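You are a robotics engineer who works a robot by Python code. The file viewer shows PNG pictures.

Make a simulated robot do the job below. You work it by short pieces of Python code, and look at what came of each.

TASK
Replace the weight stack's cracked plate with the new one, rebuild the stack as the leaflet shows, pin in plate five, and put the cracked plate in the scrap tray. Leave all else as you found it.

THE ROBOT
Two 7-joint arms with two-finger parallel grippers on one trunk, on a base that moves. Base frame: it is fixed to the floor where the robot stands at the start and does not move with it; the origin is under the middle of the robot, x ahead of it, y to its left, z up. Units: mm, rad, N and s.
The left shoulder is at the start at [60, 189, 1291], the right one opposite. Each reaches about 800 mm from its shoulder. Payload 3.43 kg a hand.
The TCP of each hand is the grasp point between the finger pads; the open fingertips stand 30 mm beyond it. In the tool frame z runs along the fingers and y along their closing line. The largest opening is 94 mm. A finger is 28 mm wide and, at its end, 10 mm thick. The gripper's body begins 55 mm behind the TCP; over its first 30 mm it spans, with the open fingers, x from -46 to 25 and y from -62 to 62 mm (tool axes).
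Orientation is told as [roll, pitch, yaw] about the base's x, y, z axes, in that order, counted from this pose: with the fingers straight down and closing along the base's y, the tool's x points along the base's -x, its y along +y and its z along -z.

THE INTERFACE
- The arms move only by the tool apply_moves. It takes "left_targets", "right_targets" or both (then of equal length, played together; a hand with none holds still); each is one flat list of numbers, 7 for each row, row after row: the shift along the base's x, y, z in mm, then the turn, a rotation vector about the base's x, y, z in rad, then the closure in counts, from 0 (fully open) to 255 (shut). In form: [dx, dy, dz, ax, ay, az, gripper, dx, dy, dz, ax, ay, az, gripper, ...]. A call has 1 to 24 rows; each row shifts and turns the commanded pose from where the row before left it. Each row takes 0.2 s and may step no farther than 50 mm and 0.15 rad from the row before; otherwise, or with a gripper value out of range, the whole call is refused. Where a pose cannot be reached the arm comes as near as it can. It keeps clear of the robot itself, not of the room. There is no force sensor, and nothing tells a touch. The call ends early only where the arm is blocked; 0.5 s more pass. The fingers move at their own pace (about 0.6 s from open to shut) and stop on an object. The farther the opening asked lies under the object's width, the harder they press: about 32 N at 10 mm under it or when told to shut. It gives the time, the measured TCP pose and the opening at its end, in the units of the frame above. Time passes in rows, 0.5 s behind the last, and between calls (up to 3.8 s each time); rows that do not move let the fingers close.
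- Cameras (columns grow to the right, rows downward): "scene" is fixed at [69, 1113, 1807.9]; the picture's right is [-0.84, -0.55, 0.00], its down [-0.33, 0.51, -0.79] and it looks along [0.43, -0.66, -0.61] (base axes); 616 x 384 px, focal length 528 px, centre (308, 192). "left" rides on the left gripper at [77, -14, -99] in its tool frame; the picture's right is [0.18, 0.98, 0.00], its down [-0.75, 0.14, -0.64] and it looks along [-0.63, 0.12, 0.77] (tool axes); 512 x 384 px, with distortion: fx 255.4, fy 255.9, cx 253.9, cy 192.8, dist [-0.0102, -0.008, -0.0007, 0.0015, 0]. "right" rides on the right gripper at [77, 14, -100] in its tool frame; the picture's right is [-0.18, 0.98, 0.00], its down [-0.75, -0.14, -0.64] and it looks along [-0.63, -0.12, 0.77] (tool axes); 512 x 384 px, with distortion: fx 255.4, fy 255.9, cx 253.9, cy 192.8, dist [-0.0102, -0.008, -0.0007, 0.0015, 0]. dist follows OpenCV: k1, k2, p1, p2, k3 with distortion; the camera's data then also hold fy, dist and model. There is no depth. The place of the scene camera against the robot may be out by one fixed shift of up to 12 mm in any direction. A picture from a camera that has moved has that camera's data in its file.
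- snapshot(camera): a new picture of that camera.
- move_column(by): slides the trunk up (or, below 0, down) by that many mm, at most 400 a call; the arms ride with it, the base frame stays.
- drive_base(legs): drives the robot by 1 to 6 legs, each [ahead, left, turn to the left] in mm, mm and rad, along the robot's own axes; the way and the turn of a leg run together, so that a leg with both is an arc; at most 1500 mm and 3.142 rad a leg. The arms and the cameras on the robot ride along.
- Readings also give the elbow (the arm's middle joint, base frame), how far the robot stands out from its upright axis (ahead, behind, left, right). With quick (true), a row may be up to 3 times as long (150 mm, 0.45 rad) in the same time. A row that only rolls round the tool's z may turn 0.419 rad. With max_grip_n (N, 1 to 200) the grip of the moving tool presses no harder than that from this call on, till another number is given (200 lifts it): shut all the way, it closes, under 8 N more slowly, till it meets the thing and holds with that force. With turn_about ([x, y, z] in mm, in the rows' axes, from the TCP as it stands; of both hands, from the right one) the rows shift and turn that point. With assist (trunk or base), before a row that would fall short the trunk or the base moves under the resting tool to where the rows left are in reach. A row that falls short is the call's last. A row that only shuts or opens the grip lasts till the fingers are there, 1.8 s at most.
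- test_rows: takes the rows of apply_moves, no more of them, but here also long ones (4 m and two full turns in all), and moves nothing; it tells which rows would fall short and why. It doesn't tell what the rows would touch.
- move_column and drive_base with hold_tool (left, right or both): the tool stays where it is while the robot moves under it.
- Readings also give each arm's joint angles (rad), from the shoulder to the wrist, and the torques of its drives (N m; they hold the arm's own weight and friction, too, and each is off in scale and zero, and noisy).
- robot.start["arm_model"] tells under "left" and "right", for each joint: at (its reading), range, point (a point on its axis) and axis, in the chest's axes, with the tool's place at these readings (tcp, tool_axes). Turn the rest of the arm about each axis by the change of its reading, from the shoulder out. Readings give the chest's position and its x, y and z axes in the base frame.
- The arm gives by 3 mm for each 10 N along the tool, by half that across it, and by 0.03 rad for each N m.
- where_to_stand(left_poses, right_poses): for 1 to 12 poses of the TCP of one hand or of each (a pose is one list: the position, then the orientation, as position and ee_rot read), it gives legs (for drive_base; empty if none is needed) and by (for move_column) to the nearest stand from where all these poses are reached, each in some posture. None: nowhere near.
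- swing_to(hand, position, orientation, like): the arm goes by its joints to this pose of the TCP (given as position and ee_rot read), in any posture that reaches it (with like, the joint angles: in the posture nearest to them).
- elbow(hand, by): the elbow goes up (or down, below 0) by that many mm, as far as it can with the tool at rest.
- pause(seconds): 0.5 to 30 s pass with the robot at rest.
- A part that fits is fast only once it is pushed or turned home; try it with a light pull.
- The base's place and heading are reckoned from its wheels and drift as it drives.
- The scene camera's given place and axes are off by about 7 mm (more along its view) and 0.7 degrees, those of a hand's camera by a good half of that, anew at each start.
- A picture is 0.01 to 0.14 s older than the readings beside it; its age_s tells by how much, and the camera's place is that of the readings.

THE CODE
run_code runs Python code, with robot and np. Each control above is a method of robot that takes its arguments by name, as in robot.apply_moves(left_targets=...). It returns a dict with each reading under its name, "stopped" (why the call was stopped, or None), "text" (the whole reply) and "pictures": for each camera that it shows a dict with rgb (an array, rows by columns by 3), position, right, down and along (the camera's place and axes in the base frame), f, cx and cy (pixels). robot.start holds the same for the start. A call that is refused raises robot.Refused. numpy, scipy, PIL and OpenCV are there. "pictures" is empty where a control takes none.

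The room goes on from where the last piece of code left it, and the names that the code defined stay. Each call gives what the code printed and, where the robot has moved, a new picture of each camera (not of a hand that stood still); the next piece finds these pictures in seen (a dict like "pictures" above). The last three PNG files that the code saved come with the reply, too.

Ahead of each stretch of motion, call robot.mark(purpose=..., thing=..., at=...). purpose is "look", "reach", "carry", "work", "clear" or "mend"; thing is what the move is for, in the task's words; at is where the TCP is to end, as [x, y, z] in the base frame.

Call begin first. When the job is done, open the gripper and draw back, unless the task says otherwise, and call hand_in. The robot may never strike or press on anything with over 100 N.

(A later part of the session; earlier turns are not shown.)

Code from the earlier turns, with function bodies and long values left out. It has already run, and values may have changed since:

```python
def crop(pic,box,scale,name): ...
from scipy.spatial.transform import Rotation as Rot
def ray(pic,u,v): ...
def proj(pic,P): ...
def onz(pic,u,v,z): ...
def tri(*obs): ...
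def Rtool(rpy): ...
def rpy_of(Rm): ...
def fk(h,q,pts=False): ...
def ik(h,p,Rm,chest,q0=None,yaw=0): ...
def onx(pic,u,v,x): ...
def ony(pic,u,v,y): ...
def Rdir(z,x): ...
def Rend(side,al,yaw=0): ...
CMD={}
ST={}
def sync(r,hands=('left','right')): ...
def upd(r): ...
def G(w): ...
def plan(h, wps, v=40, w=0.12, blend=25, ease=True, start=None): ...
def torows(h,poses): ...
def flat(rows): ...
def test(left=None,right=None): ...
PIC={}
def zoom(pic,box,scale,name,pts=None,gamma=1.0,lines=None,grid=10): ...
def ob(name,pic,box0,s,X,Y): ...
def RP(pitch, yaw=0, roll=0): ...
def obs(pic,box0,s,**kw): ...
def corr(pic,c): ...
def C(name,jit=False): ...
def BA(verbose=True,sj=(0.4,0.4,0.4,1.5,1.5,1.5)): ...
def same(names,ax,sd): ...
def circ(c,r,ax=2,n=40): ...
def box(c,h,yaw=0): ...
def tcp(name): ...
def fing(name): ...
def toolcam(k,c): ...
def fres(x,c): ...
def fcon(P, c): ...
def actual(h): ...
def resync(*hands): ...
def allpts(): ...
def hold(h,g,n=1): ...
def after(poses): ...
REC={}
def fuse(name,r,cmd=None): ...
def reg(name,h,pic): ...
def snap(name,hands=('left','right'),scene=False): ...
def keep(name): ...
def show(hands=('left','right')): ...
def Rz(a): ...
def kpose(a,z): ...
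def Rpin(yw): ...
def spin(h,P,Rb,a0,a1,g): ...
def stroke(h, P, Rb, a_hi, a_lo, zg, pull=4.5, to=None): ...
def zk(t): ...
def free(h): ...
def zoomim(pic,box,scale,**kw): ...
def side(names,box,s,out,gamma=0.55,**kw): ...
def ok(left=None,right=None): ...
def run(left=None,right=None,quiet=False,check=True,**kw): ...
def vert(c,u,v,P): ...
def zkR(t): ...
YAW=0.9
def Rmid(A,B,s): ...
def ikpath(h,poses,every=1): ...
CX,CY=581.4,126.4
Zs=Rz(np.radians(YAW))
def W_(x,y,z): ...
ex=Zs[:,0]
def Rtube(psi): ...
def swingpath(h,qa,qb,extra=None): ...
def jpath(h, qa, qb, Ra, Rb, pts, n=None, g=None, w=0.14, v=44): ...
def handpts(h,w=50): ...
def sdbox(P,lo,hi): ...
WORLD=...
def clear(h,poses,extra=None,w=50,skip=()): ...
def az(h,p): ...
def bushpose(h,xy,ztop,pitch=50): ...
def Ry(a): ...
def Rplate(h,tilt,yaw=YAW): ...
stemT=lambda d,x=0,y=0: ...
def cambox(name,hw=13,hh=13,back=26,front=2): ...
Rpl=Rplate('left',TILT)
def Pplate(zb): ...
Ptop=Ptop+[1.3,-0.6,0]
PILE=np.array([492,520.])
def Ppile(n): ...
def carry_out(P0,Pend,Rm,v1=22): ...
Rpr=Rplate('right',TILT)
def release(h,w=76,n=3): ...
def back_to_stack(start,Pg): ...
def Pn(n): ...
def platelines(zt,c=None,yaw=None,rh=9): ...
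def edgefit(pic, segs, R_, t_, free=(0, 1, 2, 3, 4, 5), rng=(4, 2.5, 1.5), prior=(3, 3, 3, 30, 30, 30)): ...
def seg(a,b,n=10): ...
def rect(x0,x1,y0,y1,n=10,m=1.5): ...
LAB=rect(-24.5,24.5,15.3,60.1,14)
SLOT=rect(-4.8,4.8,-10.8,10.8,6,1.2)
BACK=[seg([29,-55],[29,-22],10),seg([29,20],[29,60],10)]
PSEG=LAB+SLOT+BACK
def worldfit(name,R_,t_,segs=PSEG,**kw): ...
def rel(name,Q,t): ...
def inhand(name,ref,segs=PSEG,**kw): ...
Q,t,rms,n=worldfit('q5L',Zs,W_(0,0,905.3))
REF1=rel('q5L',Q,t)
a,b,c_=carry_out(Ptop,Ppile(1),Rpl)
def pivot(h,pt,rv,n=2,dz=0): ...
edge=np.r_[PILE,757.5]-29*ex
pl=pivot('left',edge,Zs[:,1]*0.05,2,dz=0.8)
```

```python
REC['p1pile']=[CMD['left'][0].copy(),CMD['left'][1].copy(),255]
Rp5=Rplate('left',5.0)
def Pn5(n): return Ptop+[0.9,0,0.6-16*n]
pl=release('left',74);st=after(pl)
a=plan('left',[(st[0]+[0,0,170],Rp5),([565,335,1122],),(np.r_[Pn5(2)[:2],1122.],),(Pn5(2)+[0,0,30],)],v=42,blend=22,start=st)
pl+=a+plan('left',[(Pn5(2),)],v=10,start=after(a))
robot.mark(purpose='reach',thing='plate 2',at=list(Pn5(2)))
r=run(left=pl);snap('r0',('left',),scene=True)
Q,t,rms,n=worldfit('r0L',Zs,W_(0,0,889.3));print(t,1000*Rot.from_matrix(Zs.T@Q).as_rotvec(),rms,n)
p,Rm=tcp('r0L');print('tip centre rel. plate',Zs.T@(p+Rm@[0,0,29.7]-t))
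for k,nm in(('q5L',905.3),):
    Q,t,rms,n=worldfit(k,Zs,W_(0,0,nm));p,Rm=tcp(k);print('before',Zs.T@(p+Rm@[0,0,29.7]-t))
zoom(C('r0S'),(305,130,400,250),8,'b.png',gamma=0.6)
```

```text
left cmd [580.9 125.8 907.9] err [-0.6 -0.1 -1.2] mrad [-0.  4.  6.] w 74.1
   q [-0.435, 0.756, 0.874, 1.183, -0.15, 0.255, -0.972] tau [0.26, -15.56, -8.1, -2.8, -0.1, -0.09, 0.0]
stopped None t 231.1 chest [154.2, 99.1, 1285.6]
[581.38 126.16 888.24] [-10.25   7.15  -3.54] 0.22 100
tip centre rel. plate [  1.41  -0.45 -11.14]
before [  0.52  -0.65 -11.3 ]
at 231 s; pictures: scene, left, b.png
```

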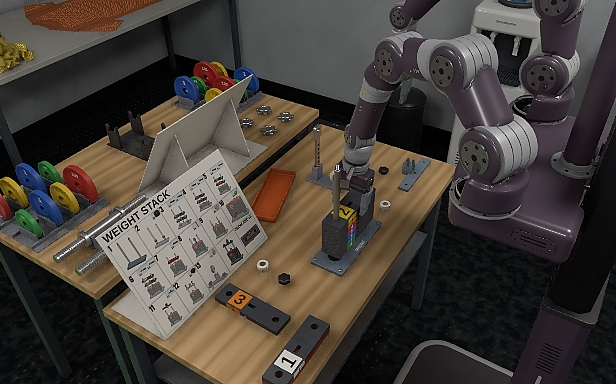

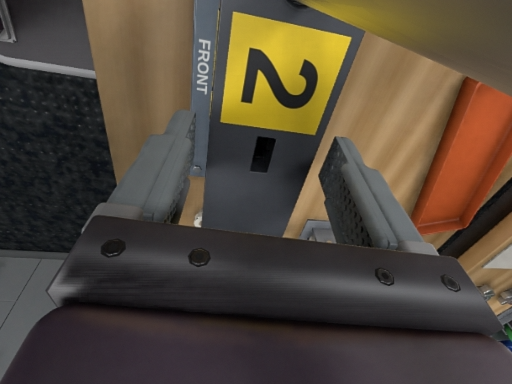

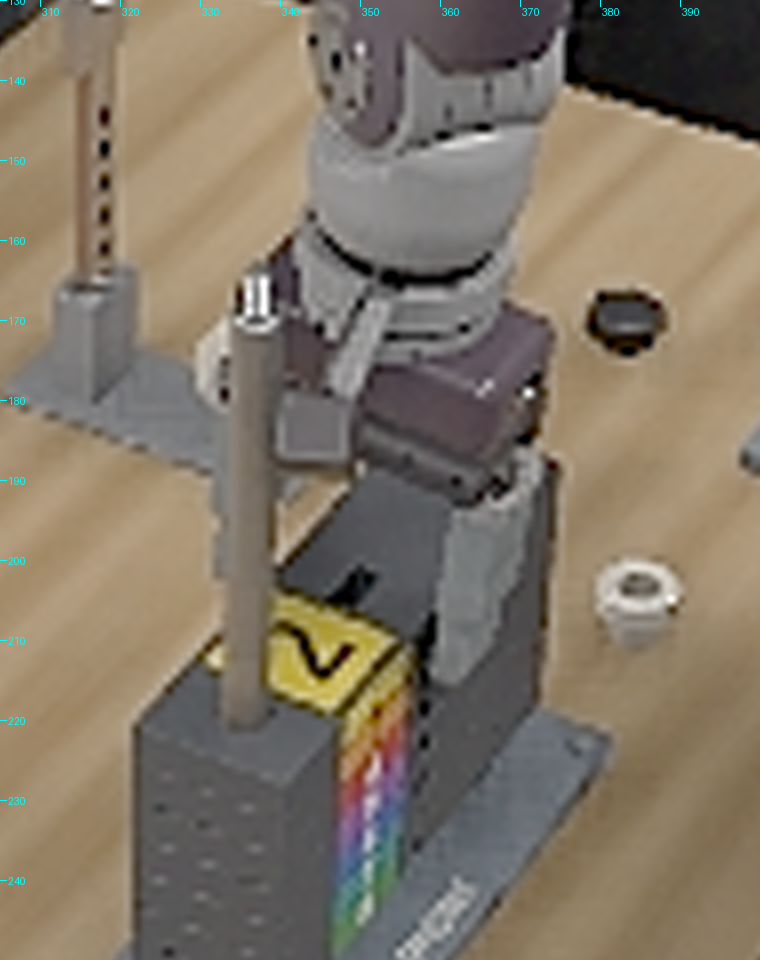

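```python
import inspect
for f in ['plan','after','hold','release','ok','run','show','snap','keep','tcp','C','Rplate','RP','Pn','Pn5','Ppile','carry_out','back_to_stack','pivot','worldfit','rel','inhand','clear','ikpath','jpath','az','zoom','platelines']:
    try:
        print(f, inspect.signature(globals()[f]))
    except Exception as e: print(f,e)
print(CMD)
snap('u0',hands=('left',),scene=True) if 'hands' in inspect.signature(snap).parameters else None
```

```text
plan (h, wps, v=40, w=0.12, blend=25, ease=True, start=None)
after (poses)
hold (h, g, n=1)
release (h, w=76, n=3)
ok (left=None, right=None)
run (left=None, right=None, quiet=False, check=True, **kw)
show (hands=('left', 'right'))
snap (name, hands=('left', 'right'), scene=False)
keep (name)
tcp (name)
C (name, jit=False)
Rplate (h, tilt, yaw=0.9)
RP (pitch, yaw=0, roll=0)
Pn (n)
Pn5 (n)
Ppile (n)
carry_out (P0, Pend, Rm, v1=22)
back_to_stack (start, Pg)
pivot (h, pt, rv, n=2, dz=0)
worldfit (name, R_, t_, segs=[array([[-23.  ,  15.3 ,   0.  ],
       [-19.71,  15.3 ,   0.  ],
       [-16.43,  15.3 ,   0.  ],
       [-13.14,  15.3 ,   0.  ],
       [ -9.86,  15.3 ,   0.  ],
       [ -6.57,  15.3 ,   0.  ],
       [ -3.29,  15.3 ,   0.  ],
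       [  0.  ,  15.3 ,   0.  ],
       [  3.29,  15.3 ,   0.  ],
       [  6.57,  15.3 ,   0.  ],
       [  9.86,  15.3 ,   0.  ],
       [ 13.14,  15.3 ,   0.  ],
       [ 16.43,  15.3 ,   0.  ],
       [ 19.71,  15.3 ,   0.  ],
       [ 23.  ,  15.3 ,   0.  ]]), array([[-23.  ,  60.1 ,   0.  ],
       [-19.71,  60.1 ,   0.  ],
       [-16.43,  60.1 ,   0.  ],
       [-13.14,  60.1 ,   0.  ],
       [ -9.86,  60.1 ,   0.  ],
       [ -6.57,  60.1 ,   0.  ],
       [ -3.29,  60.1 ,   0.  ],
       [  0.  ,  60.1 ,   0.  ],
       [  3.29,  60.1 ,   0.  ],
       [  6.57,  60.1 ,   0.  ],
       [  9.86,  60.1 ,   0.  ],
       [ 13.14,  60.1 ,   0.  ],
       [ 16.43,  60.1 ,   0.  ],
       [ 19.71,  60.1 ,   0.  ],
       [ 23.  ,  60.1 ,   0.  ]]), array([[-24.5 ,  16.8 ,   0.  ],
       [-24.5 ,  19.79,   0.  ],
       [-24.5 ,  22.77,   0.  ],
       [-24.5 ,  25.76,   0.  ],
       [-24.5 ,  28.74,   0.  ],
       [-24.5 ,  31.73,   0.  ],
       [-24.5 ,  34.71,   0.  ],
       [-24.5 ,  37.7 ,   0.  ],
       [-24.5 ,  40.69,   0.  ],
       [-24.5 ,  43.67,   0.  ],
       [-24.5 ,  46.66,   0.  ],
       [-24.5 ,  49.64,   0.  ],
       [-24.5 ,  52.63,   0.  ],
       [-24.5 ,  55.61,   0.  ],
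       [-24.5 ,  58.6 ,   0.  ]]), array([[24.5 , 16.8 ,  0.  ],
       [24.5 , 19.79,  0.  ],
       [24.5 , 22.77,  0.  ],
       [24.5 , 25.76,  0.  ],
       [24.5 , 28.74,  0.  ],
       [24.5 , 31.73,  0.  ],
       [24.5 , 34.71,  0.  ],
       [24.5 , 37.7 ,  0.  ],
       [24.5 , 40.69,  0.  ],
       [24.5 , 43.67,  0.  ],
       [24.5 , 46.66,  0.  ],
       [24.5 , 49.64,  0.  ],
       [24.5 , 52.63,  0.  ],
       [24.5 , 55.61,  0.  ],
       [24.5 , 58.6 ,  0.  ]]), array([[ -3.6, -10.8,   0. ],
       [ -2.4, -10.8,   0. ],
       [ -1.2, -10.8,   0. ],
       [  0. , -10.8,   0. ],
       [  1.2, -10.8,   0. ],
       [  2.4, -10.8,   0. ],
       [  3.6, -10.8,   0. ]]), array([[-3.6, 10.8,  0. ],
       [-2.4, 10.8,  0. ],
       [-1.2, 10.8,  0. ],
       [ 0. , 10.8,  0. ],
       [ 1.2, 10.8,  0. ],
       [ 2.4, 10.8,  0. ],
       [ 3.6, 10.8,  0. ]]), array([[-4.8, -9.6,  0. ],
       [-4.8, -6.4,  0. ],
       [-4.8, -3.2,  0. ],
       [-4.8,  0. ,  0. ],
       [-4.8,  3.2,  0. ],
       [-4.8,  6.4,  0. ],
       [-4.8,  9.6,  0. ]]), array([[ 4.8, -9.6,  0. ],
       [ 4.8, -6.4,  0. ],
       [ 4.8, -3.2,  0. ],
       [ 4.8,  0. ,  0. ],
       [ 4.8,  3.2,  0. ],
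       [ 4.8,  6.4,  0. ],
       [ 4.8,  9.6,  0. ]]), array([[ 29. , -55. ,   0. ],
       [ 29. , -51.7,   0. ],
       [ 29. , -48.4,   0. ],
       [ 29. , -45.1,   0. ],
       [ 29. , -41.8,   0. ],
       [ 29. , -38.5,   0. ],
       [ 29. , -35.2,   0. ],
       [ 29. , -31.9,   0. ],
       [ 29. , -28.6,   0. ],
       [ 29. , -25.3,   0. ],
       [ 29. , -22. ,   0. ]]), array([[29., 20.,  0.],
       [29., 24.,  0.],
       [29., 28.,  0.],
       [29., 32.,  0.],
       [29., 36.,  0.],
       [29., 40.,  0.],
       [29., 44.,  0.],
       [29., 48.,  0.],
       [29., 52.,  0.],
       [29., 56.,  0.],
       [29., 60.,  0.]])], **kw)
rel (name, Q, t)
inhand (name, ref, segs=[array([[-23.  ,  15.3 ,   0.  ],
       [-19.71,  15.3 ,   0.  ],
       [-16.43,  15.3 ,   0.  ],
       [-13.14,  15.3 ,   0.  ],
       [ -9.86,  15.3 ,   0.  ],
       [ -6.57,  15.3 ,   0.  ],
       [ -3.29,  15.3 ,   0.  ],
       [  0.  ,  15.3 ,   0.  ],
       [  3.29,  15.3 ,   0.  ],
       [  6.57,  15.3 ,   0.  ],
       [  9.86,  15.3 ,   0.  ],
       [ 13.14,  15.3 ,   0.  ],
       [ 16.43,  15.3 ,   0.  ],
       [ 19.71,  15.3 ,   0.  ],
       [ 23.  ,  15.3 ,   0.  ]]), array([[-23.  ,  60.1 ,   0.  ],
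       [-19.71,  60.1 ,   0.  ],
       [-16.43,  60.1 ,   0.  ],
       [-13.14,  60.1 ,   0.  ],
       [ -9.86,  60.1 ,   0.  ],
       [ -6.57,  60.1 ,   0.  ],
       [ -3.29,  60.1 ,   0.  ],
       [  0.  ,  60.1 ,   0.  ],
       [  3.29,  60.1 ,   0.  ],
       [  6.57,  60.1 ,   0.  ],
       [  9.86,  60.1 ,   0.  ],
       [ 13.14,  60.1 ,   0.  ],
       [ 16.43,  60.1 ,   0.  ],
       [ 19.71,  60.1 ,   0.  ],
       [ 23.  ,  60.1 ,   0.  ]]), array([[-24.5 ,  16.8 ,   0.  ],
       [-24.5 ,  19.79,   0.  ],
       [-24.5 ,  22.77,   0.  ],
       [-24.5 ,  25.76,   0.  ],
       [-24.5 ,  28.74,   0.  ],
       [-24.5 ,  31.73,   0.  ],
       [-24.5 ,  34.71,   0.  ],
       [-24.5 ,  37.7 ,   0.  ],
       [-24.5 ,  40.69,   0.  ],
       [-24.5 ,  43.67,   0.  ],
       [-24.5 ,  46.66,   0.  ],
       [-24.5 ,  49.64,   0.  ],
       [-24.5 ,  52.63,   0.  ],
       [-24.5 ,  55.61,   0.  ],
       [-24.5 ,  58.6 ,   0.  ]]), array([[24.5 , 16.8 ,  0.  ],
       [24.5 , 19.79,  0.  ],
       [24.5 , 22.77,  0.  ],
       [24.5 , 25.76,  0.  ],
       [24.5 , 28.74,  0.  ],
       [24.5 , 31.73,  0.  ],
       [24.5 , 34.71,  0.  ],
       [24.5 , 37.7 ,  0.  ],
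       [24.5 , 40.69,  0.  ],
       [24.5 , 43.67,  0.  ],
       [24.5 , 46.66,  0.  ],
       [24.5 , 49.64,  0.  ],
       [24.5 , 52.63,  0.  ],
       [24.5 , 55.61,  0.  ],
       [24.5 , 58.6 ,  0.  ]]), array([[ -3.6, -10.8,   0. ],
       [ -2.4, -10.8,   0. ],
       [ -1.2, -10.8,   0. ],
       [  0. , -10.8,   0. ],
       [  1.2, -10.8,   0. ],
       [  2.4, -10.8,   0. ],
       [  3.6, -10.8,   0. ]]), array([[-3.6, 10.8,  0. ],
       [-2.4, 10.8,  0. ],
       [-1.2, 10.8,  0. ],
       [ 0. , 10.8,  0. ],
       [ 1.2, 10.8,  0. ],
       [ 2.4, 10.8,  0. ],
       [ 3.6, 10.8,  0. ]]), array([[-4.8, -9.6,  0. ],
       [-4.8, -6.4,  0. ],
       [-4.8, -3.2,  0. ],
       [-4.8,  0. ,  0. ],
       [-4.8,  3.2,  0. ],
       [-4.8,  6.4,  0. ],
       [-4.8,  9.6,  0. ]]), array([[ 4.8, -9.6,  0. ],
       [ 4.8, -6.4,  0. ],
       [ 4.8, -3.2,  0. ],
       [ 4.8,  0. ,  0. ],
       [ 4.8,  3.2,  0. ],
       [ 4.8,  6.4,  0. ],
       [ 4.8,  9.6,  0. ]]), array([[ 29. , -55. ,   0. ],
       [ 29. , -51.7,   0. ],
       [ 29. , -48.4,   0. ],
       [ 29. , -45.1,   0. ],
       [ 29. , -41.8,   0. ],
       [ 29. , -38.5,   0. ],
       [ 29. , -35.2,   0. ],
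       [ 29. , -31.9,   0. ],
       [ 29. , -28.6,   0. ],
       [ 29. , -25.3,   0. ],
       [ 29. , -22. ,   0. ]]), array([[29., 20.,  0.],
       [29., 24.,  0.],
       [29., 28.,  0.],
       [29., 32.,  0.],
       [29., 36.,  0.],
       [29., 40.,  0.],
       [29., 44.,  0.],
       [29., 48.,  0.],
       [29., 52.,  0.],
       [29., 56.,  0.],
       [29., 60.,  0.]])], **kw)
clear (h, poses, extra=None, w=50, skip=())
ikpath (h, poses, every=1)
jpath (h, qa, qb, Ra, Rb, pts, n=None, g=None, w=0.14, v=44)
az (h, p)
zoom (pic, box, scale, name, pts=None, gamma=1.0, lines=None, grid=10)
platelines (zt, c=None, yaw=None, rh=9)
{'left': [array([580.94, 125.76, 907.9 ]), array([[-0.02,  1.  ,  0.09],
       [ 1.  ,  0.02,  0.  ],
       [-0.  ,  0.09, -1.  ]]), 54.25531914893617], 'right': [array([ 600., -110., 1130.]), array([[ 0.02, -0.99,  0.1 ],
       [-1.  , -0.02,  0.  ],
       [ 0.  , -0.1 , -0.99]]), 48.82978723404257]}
at 231 s; pictures: none, as the robot has not moved
```

```python
from PIL import Image
print(PIC['u0L'].keys())
Image.fromarray(PIC['u0L']['rgb']).resize((1024,768)).save('a.png')
Image.fromarray(PIC['u0S']['rgb']).resize((1232,768)).save('b.png')
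```

```text
dict_keys(['position', 'right', 'down', 'along', 'f', 'cx', 'cy', 'fy', 'dist', 'model', 'age_s', 'rgb'])
at 231 s; pictures: a.png, b.png
```

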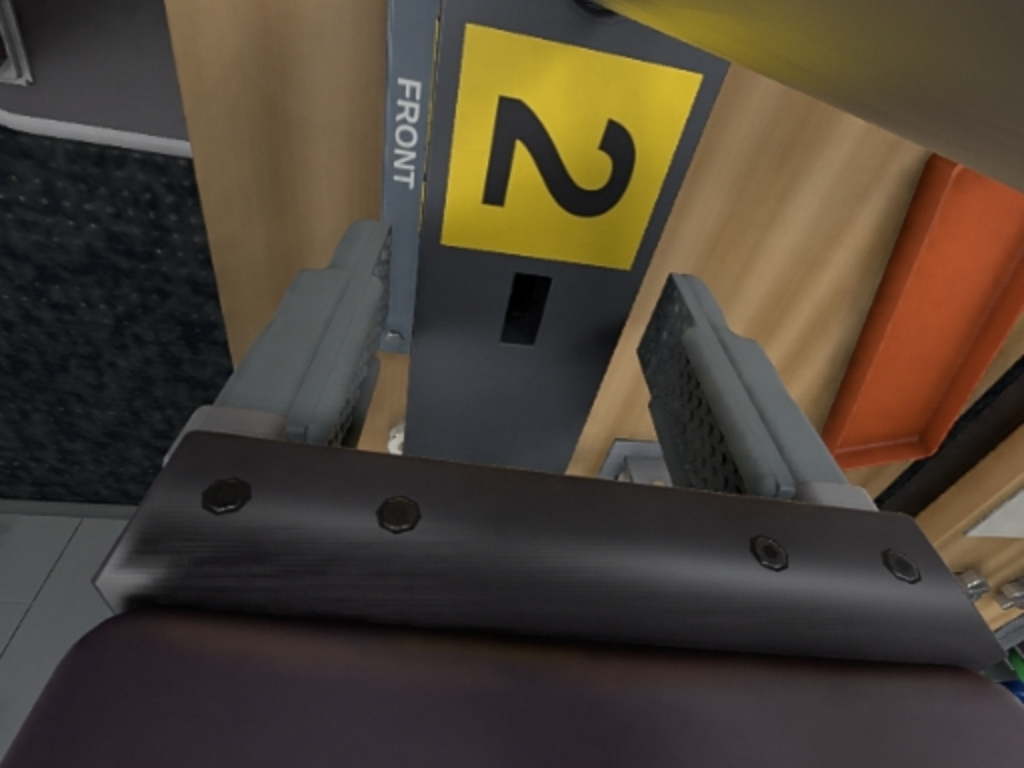

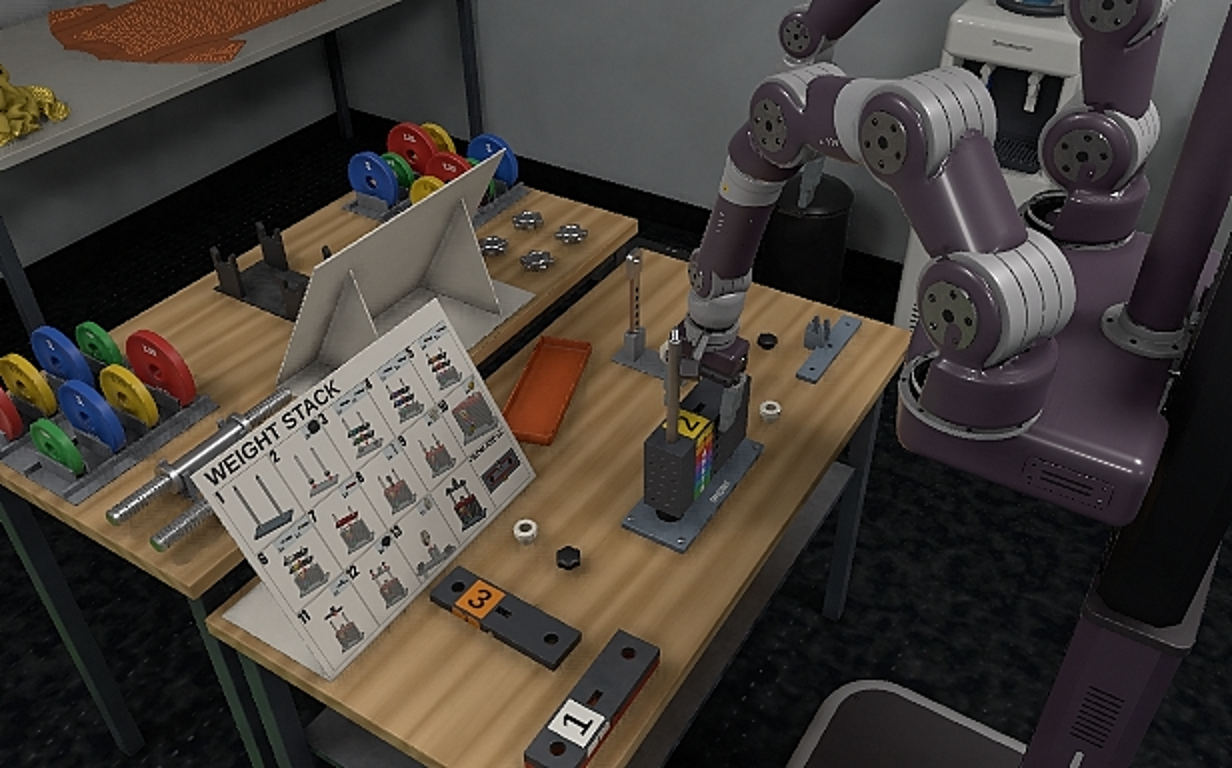

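```python
P2=Pn5(2)+[-0.7,0,0]
robot.mark(purpose='reach',thing='plate 2',at=P2.tolist())
run(left=[(P2,Rp5,G(66)),(P2,Rp5,255),(P2,Rp5,255),(P2,Rp5,255)])
snap('u1',hands=('left',))
```

```text
left cmd [580.2 125.8 907.9] err [-0.3 -0.1 -0.5] mrad [-1.  7.  5.] w 58.6
   q [-0.433, 0.757, 0.871, 1.185, -0.133, 0.257, -0.991] tau [0.5, -15.48, -8.68, -2.96, -0.18, 0.03, 0.07]
stopped None t 232.5 chest [154.2, 99.0, 1285.6]
at 233 s; pictures: scene, left
```

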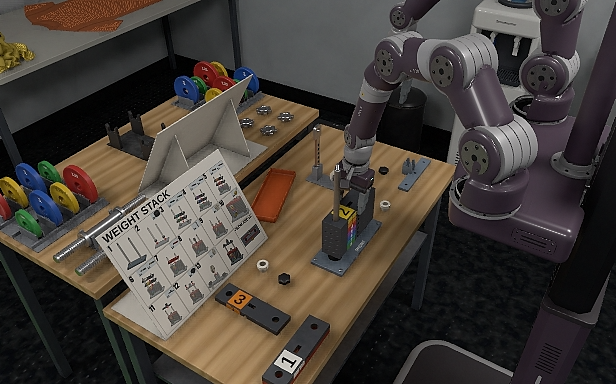

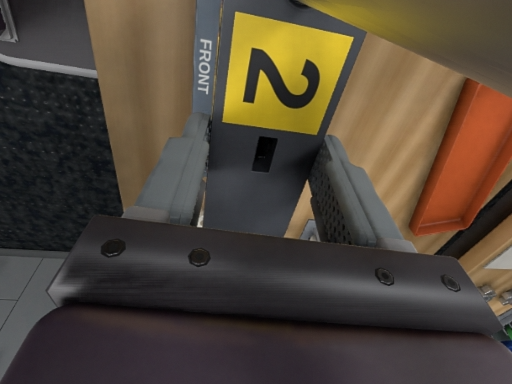

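```python
Q,t,rms,n=worldfit('u1L',Zs,W_(0,0,889.3));print(t,1000*Rot.from_matrix(Zs.T@Q).as_rotvec(),rms,n)
REF2=rel('u1L',Q,t);REC['p2']=[P2.copy(),Rp5,255]
Pe2=Ppile(2)+(P2-Pn(2));print(Pe2)
a,b,c=carry_out(P2,Pe2,Rp5)
robot.mark(purpose='carry',thing='plate 2',at=Pe2.tolist())
run(left=a[:3]);snap('u2',hands=('left',));inhand('u2L',REF2)
```

```text
[581.85 126.26 888.8 ] [-8.45  7.85 -3.03] 0.23 100
[490.84 519.36 808.1 ]
left cmd [580.2 125.8 962. ] err [-0.8  0.2 -0.3] mrad [-0. 10.  5.] w 58.6
   q [-0.435, 0.588, 0.857, 1.304, -0.11, 0.321, -1.014] tau [0.22, -19.99, -13.39, -5.4, -0.02, -0.31, -0.05]
stopped None t 233.6 chest [155.3, 98.2, 1285.4]
u2L shift in plate axes [ 0.06 -0.07 -0.44] turn mrad [ -5. -16.   5.] | world [581.4 126.6 942.6] [-12.  -5.   2.] rms 0.27 94
at 234 s; pictures: scene, left
```

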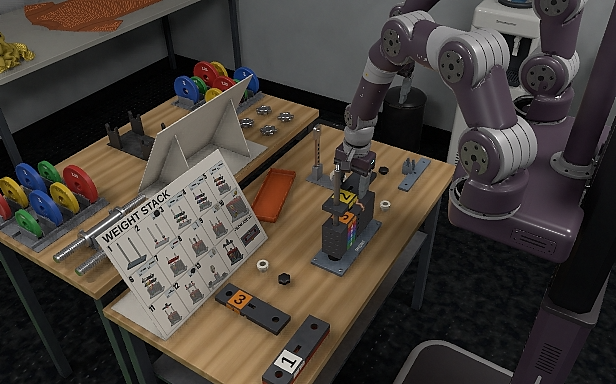

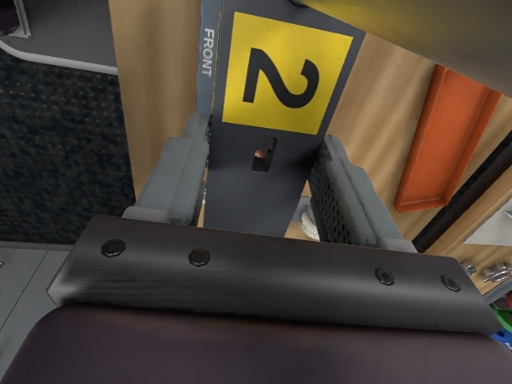

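```python
a=plan('left',[(np.r_[P2[:2],1122.],)],v=22)
b=plan('left',[([565,335,1120],),(np.r_[Pe2[:2],Pe2[2]+170],),(Pe2+[0,0,18],)],v=40,blend=60,start=after(a))
run(left=a+b);snap('u3',hands=('left',),scene=True);H2=inhand('u3L',REF2)
```

```text
left cmd [490.8 519.4 826.1] err [-1.1  1.3 -0.1] mrad [-4.  3.  3.] w 58.6
   q [0.728, 0.911, 1.056, 0.967, 0.393, 0.154, -2.665] tau [-0.03, -19.02, -10.39, -3.77, -0.01, -0.03, 0.02]
stopped None t 239.8 chest [154.6, 101.1, 1285.3]
u3L shift in plate axes [-0.15 -0.13 -0.62] turn mrad [ -6. -22.   3.] | world [491.6 521.1 806.7] [-17. -18.  -2.] rms 0.26 100
at 240 s; pictures: scene, left
```

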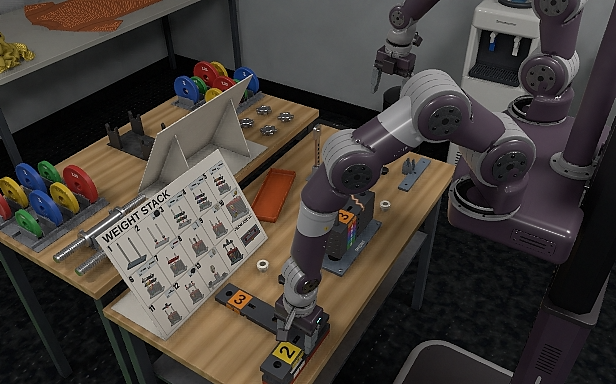

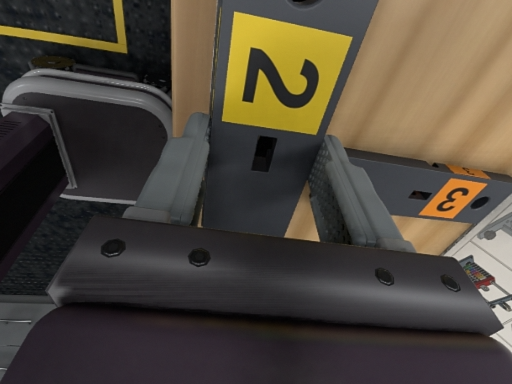

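```python
cen=np.array([491.6,521.1,798.7])
rows=pivot('left',cen,[0.007,0.024,0],n=3,dz=-13)
rows+=plan('left',[(rows[-1][0]+[-0.3,-0.3,-5.2],)],v=3,ease=False,start=after(rows))
run(left=rows);snap('u4',hands=('left',));inhand('u4L',REF2)
im=PIC['u3S']['rgb'];Image.fromarray(im[180:280,300:400]).resize((900,900),Image.LANCZOS).save('a.png')
```

```text
left cmd [491.2 518.9 807.9] err [-1.6  0.4 -0.5] mrad [-6.  0.  4.] w 58.6
   q [0.714, 1.023, 0.953, 0.986, 0.295, 0.134, -2.559] tau [-0.19, -19.28, -9.84, -3.12, -0.1, -0.21, 0.03]
stopped None t 241.7 chest [154.8, 101.3, 1285.3]
u4L shift in plate axes [-0.13 -0.13 -0.75] turn mrad [ -5. -26.   3.] | world [491.1 519.8 788. ] [-11.  -1.  -1.] rms 0.27 100
at 242 s; pictures: scene, left, a.png
```

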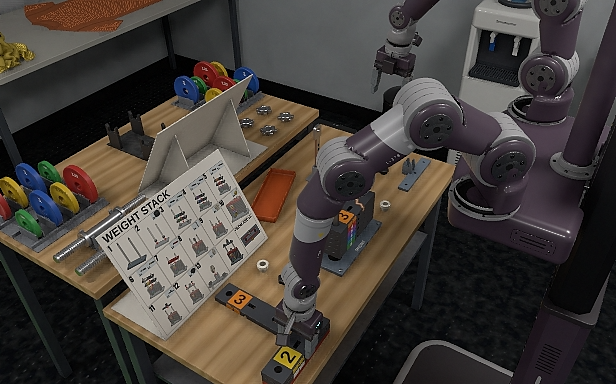

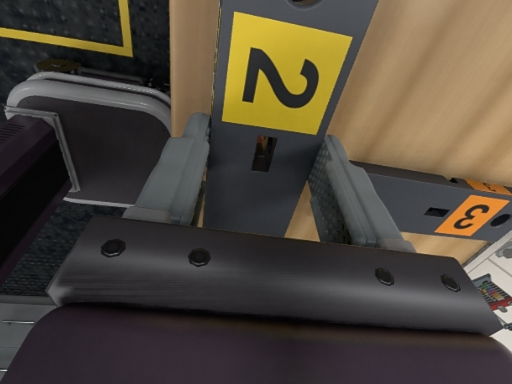

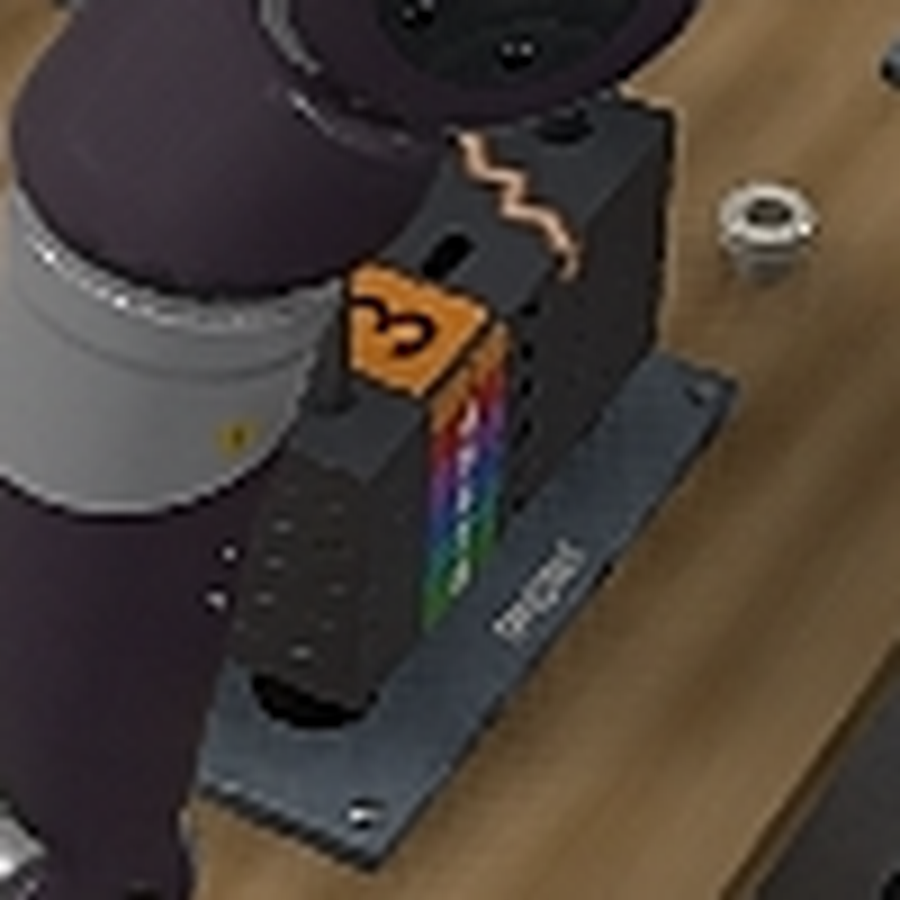

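```python
robot.mark(purpose='clear',thing='plate 2',at=(CMD['left'][0]+[0,0,-0.6]).tolist())
c=CMD['left'];REC['p2pile']=[c[0]+[0,0,-0.6],c[1].copy(),255]
run(left=[(c[0]+[0,0,-0.6],c[1],255)]+[(c[0]+[0,0,-0.6],c[1],G(72))]*3)
snap('u5',hands=('left',))
Q,t,rms,n=worldfit('u5L',Zs,np.array([491.1,519.8,788]));print(t,1000*Rot.from_matrix(Zs.T@Q).as_rotvec(),rms,n)
print([j['range'] for j in robot.start['arm_model']['left']['joints']] if 'joints' in robot.start['arm_model']['left'] else robot.start['arm_model']['left'])
```

```text
left cmd [491.2 518.9 807.3] err [-1.8  0.  -0. ] mrad [-5.  2.  2.] w 72.2
   q [0.714, 1.03, 0.949, 0.984, 0.291, 0.134, -2.553] tau [0.14, -15.0, -6.35, -2.13, -0.02, -0.02, -0.02]
stopped None t 242.8 chest [153.2, 99.8, 1286.4]
[490.96 519.87 787.91] [-9.41  7.16 -1.74] 0.27 100
{'at': [0.17157, 0.0281, 0.08343, 2.18323, 0.0, 0.84666, -0.17157], 'range': [[-2.25147, 2.25147], [-0.31416, 2.70526], [-0.45379, 1.65806], [0.03491, 2.56563], [-2.86234, 2.86234], [-2.00713, 0.95993], [-3.00197, 3.00197]], 'point': [[59.1, 188.4, -99.5], [59.0, 188.4, 0.5], [63.3, 189.1, 159.2], [114.6, 197.9, 313.2], [201.1, 212.9, 281.9], [337.0, 236.5, 160.2], [337.0, 236.5, 90.2]], 'axis': [[-0.0008, -0.0004, 1.0], [-0.1707, 0.9853, 0.0002], [-0.1707, 0.9853, 0.0002], [-0.1707, 0.9853, 0.0002], [-0.7386, -0.1281, 0.6618], [-0.1706, 0.9853, 0.0003], [-0.0008, -0.0004, 1.0]], 'slides': [False, False, False, False, False, False, False], 'tcp': [337.1, 236.6, -44.8], 'tool_axes': [[-1.0, 0.0001, -0.0008], [0.0001, 1.0, 0.0004], [0.0008, 0.0004, -1.0]]}
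at 243 s; pictures: scene, left
```

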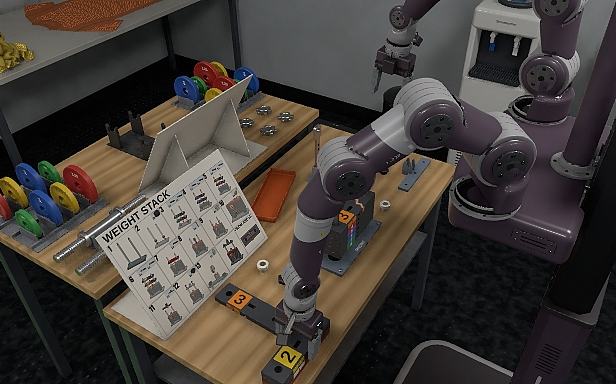

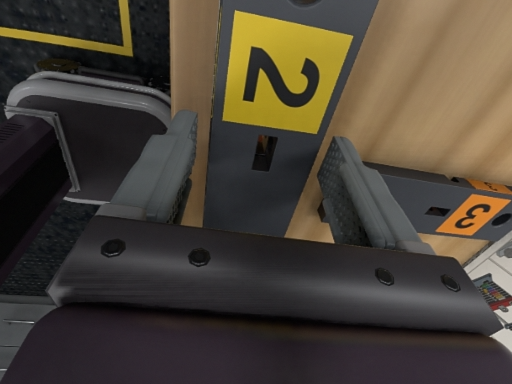

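```python
NEWC=np.array([665.4,467.2]);NEWYAW=-1.2   # long axis yaw
dA=np.radians(NEWYAW-90-YAW)  # stack frame -> new plate frame
Rn=Rz(dA)@Rp5
off=Pn5(3)-np.array([CX,CY,873.3])
Pnew=np.r_[NEWC,757.5]+Rz(dA)@off
print(Pnew,Rn.round(2))
ch=np.array(ST['chest position'])
for q0 in [np.array(ST['left_joint angles']),np.array([0.4,1.1,0.8,0.9,-0.6,0.2,-2.9]),np.array([0.4,1.1,0.8,0.9,0.6,0.2,2.4]),np.array([0.4,1.1,0.8,0.9,-1.5,0.2,-2.0]),np.array([0.4,1.1,0.8,0.9,-2.5,-0.2,-1.0])]:
    print(ik('left',Pnew,Rn,ch,q0=q0))
c=CMD['left']
rows=plan('left',[(c[0]+[0,0,45],),(Pnew+[0,0,70],Rn),(Pnew,)],v=40,w=0.13)
ikpath('left',rows,2);print(ok(rows))
```

```text
[664.78 467.68 776.1 ] [[ 1.   -0.02 -0.  ]
 [-0.02 -1.   -0.09]
 [-0.    0.09 -1.  ]]
(array([ 0.32,  1.78, -0.21,  1.22, -0.45,  0.26, -3.  ]), np.float64(53.913546629613954))
(array([ 0.32,  1.78, -0.21,  1.22, -0.45,  0.26, -3.  ]), np.float64(53.91354637951836))
(array([0.41, 1.79, 0.17, 0.46, 0.11, 0.77, 2.63]), np.float64(0.0032770199071530284))
(array([ 0.44,  1.88, -0.21,  0.91, -2.86, -0.58, -0.69]), np.float64(17.62138664379558))
(array([ 0.44,  1.88, -0.21,  0.91, -2.86, -0.58, -0.69]), np.float64(17.62138633620747))
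1 [491. 519. 826.] [ 0.71  0.97  0.95  1.05  0.27  0.13 -2.53] 0.0 cam [469. 605. 934.]
3 [509. 514. 852.] [ 0.67  0.89  0.95  1.07  0.24  0.19 -2.63] 0.0 cam [501. 603. 959.]
5 [536. 506. 851.] [ 0.62  0.93  0.92  1.    0.22  0.26 -2.8 ] 0.0 cam [550. 594. 958.]
7 [563. 498. 850.] [ 0.57  0.99  0.87  0.92  0.2   0.34 -2.98] 0.0 cam [598. 581. 957.]
9 [590. 490. 849.] [ 0.51  1.02  1.36  0.03  0.06  0.72 -3.  ] 7.9 cam [644. 562. 956.]
11 [617. 482. 848.] [ 0.42  1.54 -0.21  1.48 -0.11  0.32 -3.  ] 24.5 cam [687. 539. 955.]
13 [644. 474. 847.] [ 0.36  1.56 -0.22  1.45 -0.29  0.3  -3.  ] 39.6 cam [726. 512. 954.]
15 [665. 468. 829.] [ 0.32  1.61 -0.21  1.39 -0.45  0.25 -3.  ] 52.0 cam [752. 490. 936.]
17 [665. 468. 776.] [ 0.32  1.78 -0.22  1.22 -0.45  0.26 -3.  ] 53.9 cam [753. 490. 883.]
TEST: left hand would fall short: row 9, 10, 11, 12, 13, 14, 15 (row 9: joint 4, 7 at its end (1 is at the shoulder); short by 4.0 mm and 0.052 rad; another posture of the arm reaches the last pose; with assist the robot looks for a place from which the rows are in reach)
False
at 243 s; pictures: scene
```

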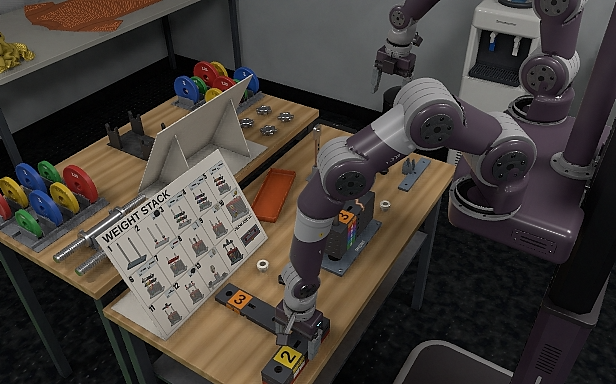

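```python
Rrev=Rz(np.pi)@Rp5
off=P2-np.array([CX,CY,889.3]);print(off)
Prev=np.array([CX,CY,873.3])+Rz(np.pi)@off
Rn=Rz(dA)@Rrev;Pnew=np.r_[NEWC,757.5]+Rz(dA+np.pi)@off
c=CMD['left']
rowsL=plan('left',[(c[0]+[0,0,55],),(Pnew+[0,0,75],Rn),(Pnew,)],v=40,w=0.13)
ikpath('left',rowsL,2);print(ok(rowsL))
r2=plan('left',[(Pnew+[0,0,90],),([610,370,1125],Rz(dA*0.4)@Rrev),(np.r_[Prev[:2],1125],Rrev),(Prev,)],start=after(rowsL),v=40,w=0.1)
ikpath('left',rowsL+r2,3)
print(WORLD.keys())
Rr5=Rplate('right',5.3);P3r=np.array([CX-1.3,CY+0.3,873.3+18.6])
rowsR=plan('right',[(np.r_[P3r[:2],1122.],Rr5,G(74)),(P3r,)],v=42,blend=22)
Pcr=np.array([470,-285,757.5+18.6])
r3=plan('right',[(np.r_[P3r[:2],1122.],),([560,-90,1120],),(Pcr+[0,0,170],),(Pcr,)],start=after(rowsR),blend=22)
ikpath('right',rowsR+r3,3)
clear('right',rowsR+r3,w=74)
clear('left',[(P2+[0,0,z],Rp5,0) for z in range(0,220,10)],w=58)
clear('left',rowsL+r2,w=74)
```

```text
[-1.16 -0.64 18.6 ]
1 [491. 519. 826.] [ 0.71  0.97  0.95  1.05  0.27  0.13 -2.53] 0.0 cam [469. 605. 934.]
3 [506. 514. 861.] [ 0.67  0.88  0.88  1.18  0.19  0.14 -2.28] 0.0 cam [472. 597. 969.]
5 [534. 506. 860.] [ 0.6   0.94  0.8   1.17  0.03  0.16 -1.81] 0.0 cam [481. 577. 967.]
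7 [562. 497. 858.] [ 0.53  0.98  0.77  1.09 -0.08  0.22 -1.39] 0.0 cam [493. 554. 966.]
9 [590. 489. 856.] [ 0.47  1.04  0.74  1.   -0.13  0.3  -1.03] 0.0 cam [509. 526. 964.]
11 [618. 481. 854.] [ 0.42  1.11  0.69  0.9  -0.15  0.39 -0.72] 0.0 cam [530. 497. 962.]
13 [646. 472. 852.] [ 0.37  1.21  0.61  0.79 -0.15  0.5  -0.43] 0.0 cam [556. 466. 959.]
15 [666. 466. 829.] [ 0.34  1.39  0.5   0.65 -0.15  0.59 -0.24] 0.0 cam [578. 444. 936.]
17 [666. 466. 776.] [ 0.34  1.67  0.33  0.48 -0.14  0.63 -0.25] 0.0 cam [578. 444. 883.]
True
1 [491. 519. 826.] [ 0.71  0.97  0.95  1.05  0.27  0.13 -2.53] 0.0 cam [469. 605. 934.]
4 [520. 510. 860.] [ 0.63  0.91  0.83  1.19  0.11  0.14 -2.05] 0.0 cam [476. 588. 968.]
7 [562. 497. 858.] [ 0.53  0.98  0.77  1.09 -0.08  0.22 -1.39] 0.0 cam [493. 554. 966.]
10 [604. 485. 855.] [ 0.44  1.07  0.72  0.95 -0.15  0.34 -0.87] 0.0 cam [519. 512. 963.]
13 [646. 472. 852.] [ 0.37  1.21  0.61  0.79 -0.15  0.5  -0.43] 0.0 cam [556. 466. 959.]
16 [666. 466. 791.] [ 0.34  1.58  0.39  0.53 -0.14  0.61 -0.24] 0.0 cam [578. 444. 898.]
19 [666. 466. 834.] [ 0.34  1.37  0.49  0.68 -0.15  0.58 -0.24] 0.0 cam [578. 444. 941.]
22 [654. 445. 923.] [ 0.3   0.98  0.64  0.95 -0.16  0.58  0.02] 0.0 cam [ 573.  405. 1030.]
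25 [ 637.  416. 1001.] [ 0.25  0.68  0.7   1.15 -0.14  0.64  0.34] 0.0 cam [ 570.  354. 1108.]
28 [ 620.  387. 1079.] [ 0.2   0.44  0.69  1.3  -0.11  0.76  0.65] 0.0 cam [ 574.  309. 1186.]
31 [ 605.  325. 1125.] [ 0.07  0.29  0.68  1.4  -0.06  0.84  1.04] 0.0 cam [ 583.  237. 1232.]
34 [ 592.  215. 1125.] [-0.19  0.28  0.69  1.41 -0.    0.85  1.55] 0.0 cam [ 597.  124. 1232.]
37 [ 583.  127. 1101.] [-0.39  0.37  0.69  1.35  0.05  0.82  1.94] 0.0 cam [ 608.   40. 1208.]
40 [583. 127. 985.] [-0.39  0.63  0.77  1.22  0.06  0.6   1.93] 0.0 cam [ 608.   40. 1092.]
43 [583. 127. 892.] [-0.39  0.92  0.76  1.04  0.07  0.49  1.91] 0.0 cam [608.  40. 999.]
dict_keys(['plates', 'base', 'rodR', 'rodL', 'table', 'tube', 'pulley', 'sock', 'bar', 'fork', 'knobR', 'knobL', 'pin', 'bushL', 'bushR'])
1 [ 598.  -90. 1129.] [ 0.    0.11  0.78  1.54  0.    0.6  -1.59] 0.0 cam [ 574. -178. 1236.]
4 [ 588.   27. 1125.] [-0.32  0.15  0.78  1.5  -0.05  0.62 -1.23] 0.0 cam [ 565.  -61. 1232.]
7 [ 580.  127. 1104.] [-0.55  0.31  0.74  1.36 -0.08  0.65 -0.97] 0.0 cam [ 557.   39. 1211.]
10 [580. 127. 986.] [-0.55  0.58  0.83  1.23 -0.11  0.43 -0.93] 0.0 cam [ 557.   39. 1093.]
13 [580. 127. 892.] [-0.55  0.88  0.83  1.04 -0.15  0.32 -0.89] 0.0 cam [557.  39. 999.]
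16 [580. 127. 990.] [-0.55  0.57  0.83  1.23 -0.11  0.43 -0.93] 0.0 cam [ 557.   39. 1096.]
19 [ 580.  126. 1106.] [-0.55  0.31  0.74  1.36 -0.08  0.66 -0.97] 0.0 cam [ 557.   39. 1213.]
22 [ 571.   25. 1121.] [-0.33  0.11  0.8   1.57 -0.05  0.58 -1.22] 0.0 cam [ 548.  -62. 1228.]
25 [ 558.  -89. 1116.] [ 0.    0.02  0.84  1.68  0.    0.51 -1.59] 0.0 cam [ 535. -177. 1223.]
28 [ 521. -174. 1046.] [ 0.28  0.09  1.    1.68  0.09  0.29 -1.96] 0.0 cam [ 498. -261. 1152.]
31 [ 483. -256.  972.] [ 0.59  0.23  1.2   1.44  0.27  0.19 -2.44] 0.0 cam [ 460. -344. 1079.]
34 [ 470. -285.  870.] [ 0.69  0.56  1.37  1.01  0.43  0.14 -2.7 ] 0.0 cam [ 447. -373.  977.]
37 [ 470. -285.  776.] [ 0.69  0.99  1.32  0.65  0.5   0.12 -2.77] 0.0 cam [ 447. -373.  883.]
clearance {'rodR': (1.6, 11), 'rodL': (20.8, 16), 'plates': (5.7, 12), 'table': (0.4, 37), 'bar': (18.2, 37), 'fork': (35.6, 36)}
clearance {'plates': (-2.2, 1), 'rodR': (20.7, 11), 'rodL': (1.0, 6)}
clearance {'table': (0.6, 17), 'rodL': (20.5, 43), 'rodR': (0.9, 43), 'plates': (4.6, 43)}
at 243 s; pictures: scene
```

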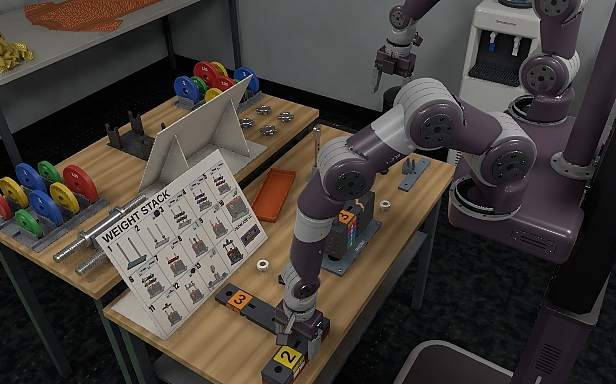

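```python
P3r=np.array([CX-1.5,CY+0.3,873.3+18.2])
rowsR=plan('right',[(np.r_[P3r[:2],1122.],Rpr,G(74)),(P3r+[0,0,28],)],v=36,blend=22)
c=CMD['left']
rowsL=plan('left',[(c[0]+[0,0,55],),(Pnew+[0,0,75],Rn,G(72)),(Pnew+[0,0,40],)],v=40,w=0.13)
print(len(rowsR),len(rowsL));clear('right',rowsR,w=74)
robot.mark(purpose='reach',thing='cracked plate',at=P3r.tolist())
run(left=rowsL,right=rowsR);snap('u6',scene=True)
```

```text
14 16
clearance {'rodR': (3.2, 14), 'rodL': (20.8, 14), 'plates': (5.5, 13)}
left cmd [666.  466.  816.1] err [-1.2  0.1  0.3] mrad [-2. -1.  3.] w 72.2
   q [0.34, 1.426, 0.454, 0.667, -0.15, 0.565, -0.232] tau [-0.12, -18.59, -8.92, -3.81, -0.14, 0.03, 0.02]
right cmd [579.9 126.7 919.5] err [-0.8 -1.  -0.2] mrad [ 1. -4. -1.] w 74.8
   q [-0.557, 0.764, 0.84, 1.141, -0.18, 0.305, -0.859] tau [0.51, -16.08, -9.26, -3.4, 0.04, -0.21, -0.04]
stopped None t 246.4 chest [154.9, 99.3, 1285.8]
at 246 s; pictures: scene, right, left
```

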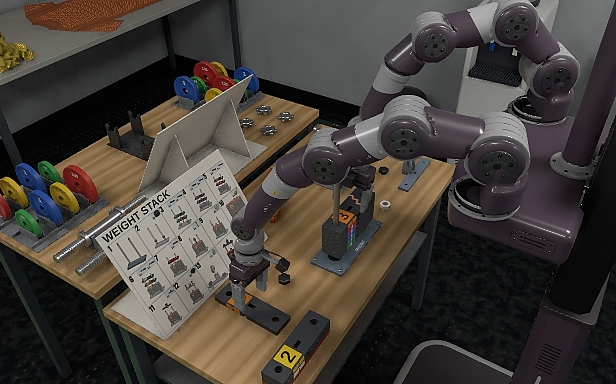

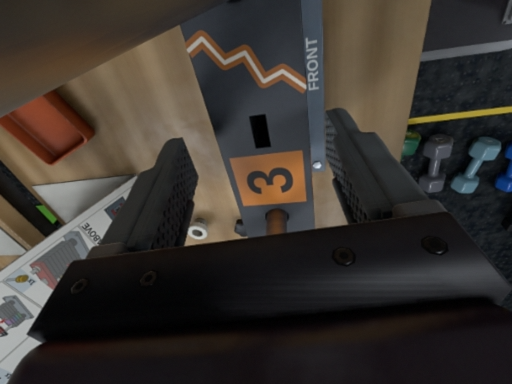

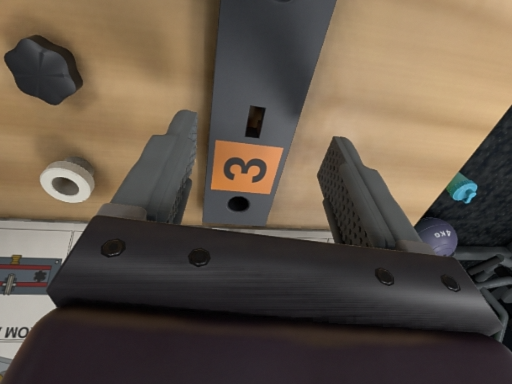

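```python
LS=PSEG[:8]
Q,t,rms,n=worldfit('u6R',Zs,W_(0,0,873.3),segs=LS);print('crack',t,1000*Rot.from_matrix(Zs.T@Q).as_rotvec(),rms,n)
Zn=Rz(dA)@Zs
Qn,tn,rms,n=worldfit('u6L',Zn,np.r_[NEWC,757.5],segs=LS);print('new',tn,1000*Rot.from_matrix(Zn.T@Qn).as_rotvec(),rms,n)
def plines(Q,t,rh=9):
    L=[s@Q.T+t for s in LS]
    L.append(np.array([[29,100,0],[29,-100,0],[-29,-100,0],[-29,100,0],[29,100,0]])@Q.T+t)
    for sy in(-75,75): L.append(np.array([[rh*np.cos(a),sy+rh*np.sin(a),0] for a in np.linspace(0,6.29,30)])@Q.T+t)
    return L
def dens(L,n=12):
    out=[]
    for l in L:
        if len(l)<8: l=np.vstack([np.linspace(l[i],l[i+1],n) for i in range(len(l)-1)])
        out.append(l)
    return out
zoom(C('u6L'),(160,0,380,240),4,'a.png',lines=dens(plines(Qn,tn)),gamma=0.7)
zoom(C('u6R'),(160,0,380,240),4,'b.png',lines=dens(plines(Q,t)),gamma=0.7)
```

```text
crack [581.69 127.11 871.58] [17.32  2.48  5.28] 0.34 80
new [666.66 467.13 755.44] [11.68 -8.58 -1.15] 0.4 80
at 246 s; pictures: a.png, b.png
```

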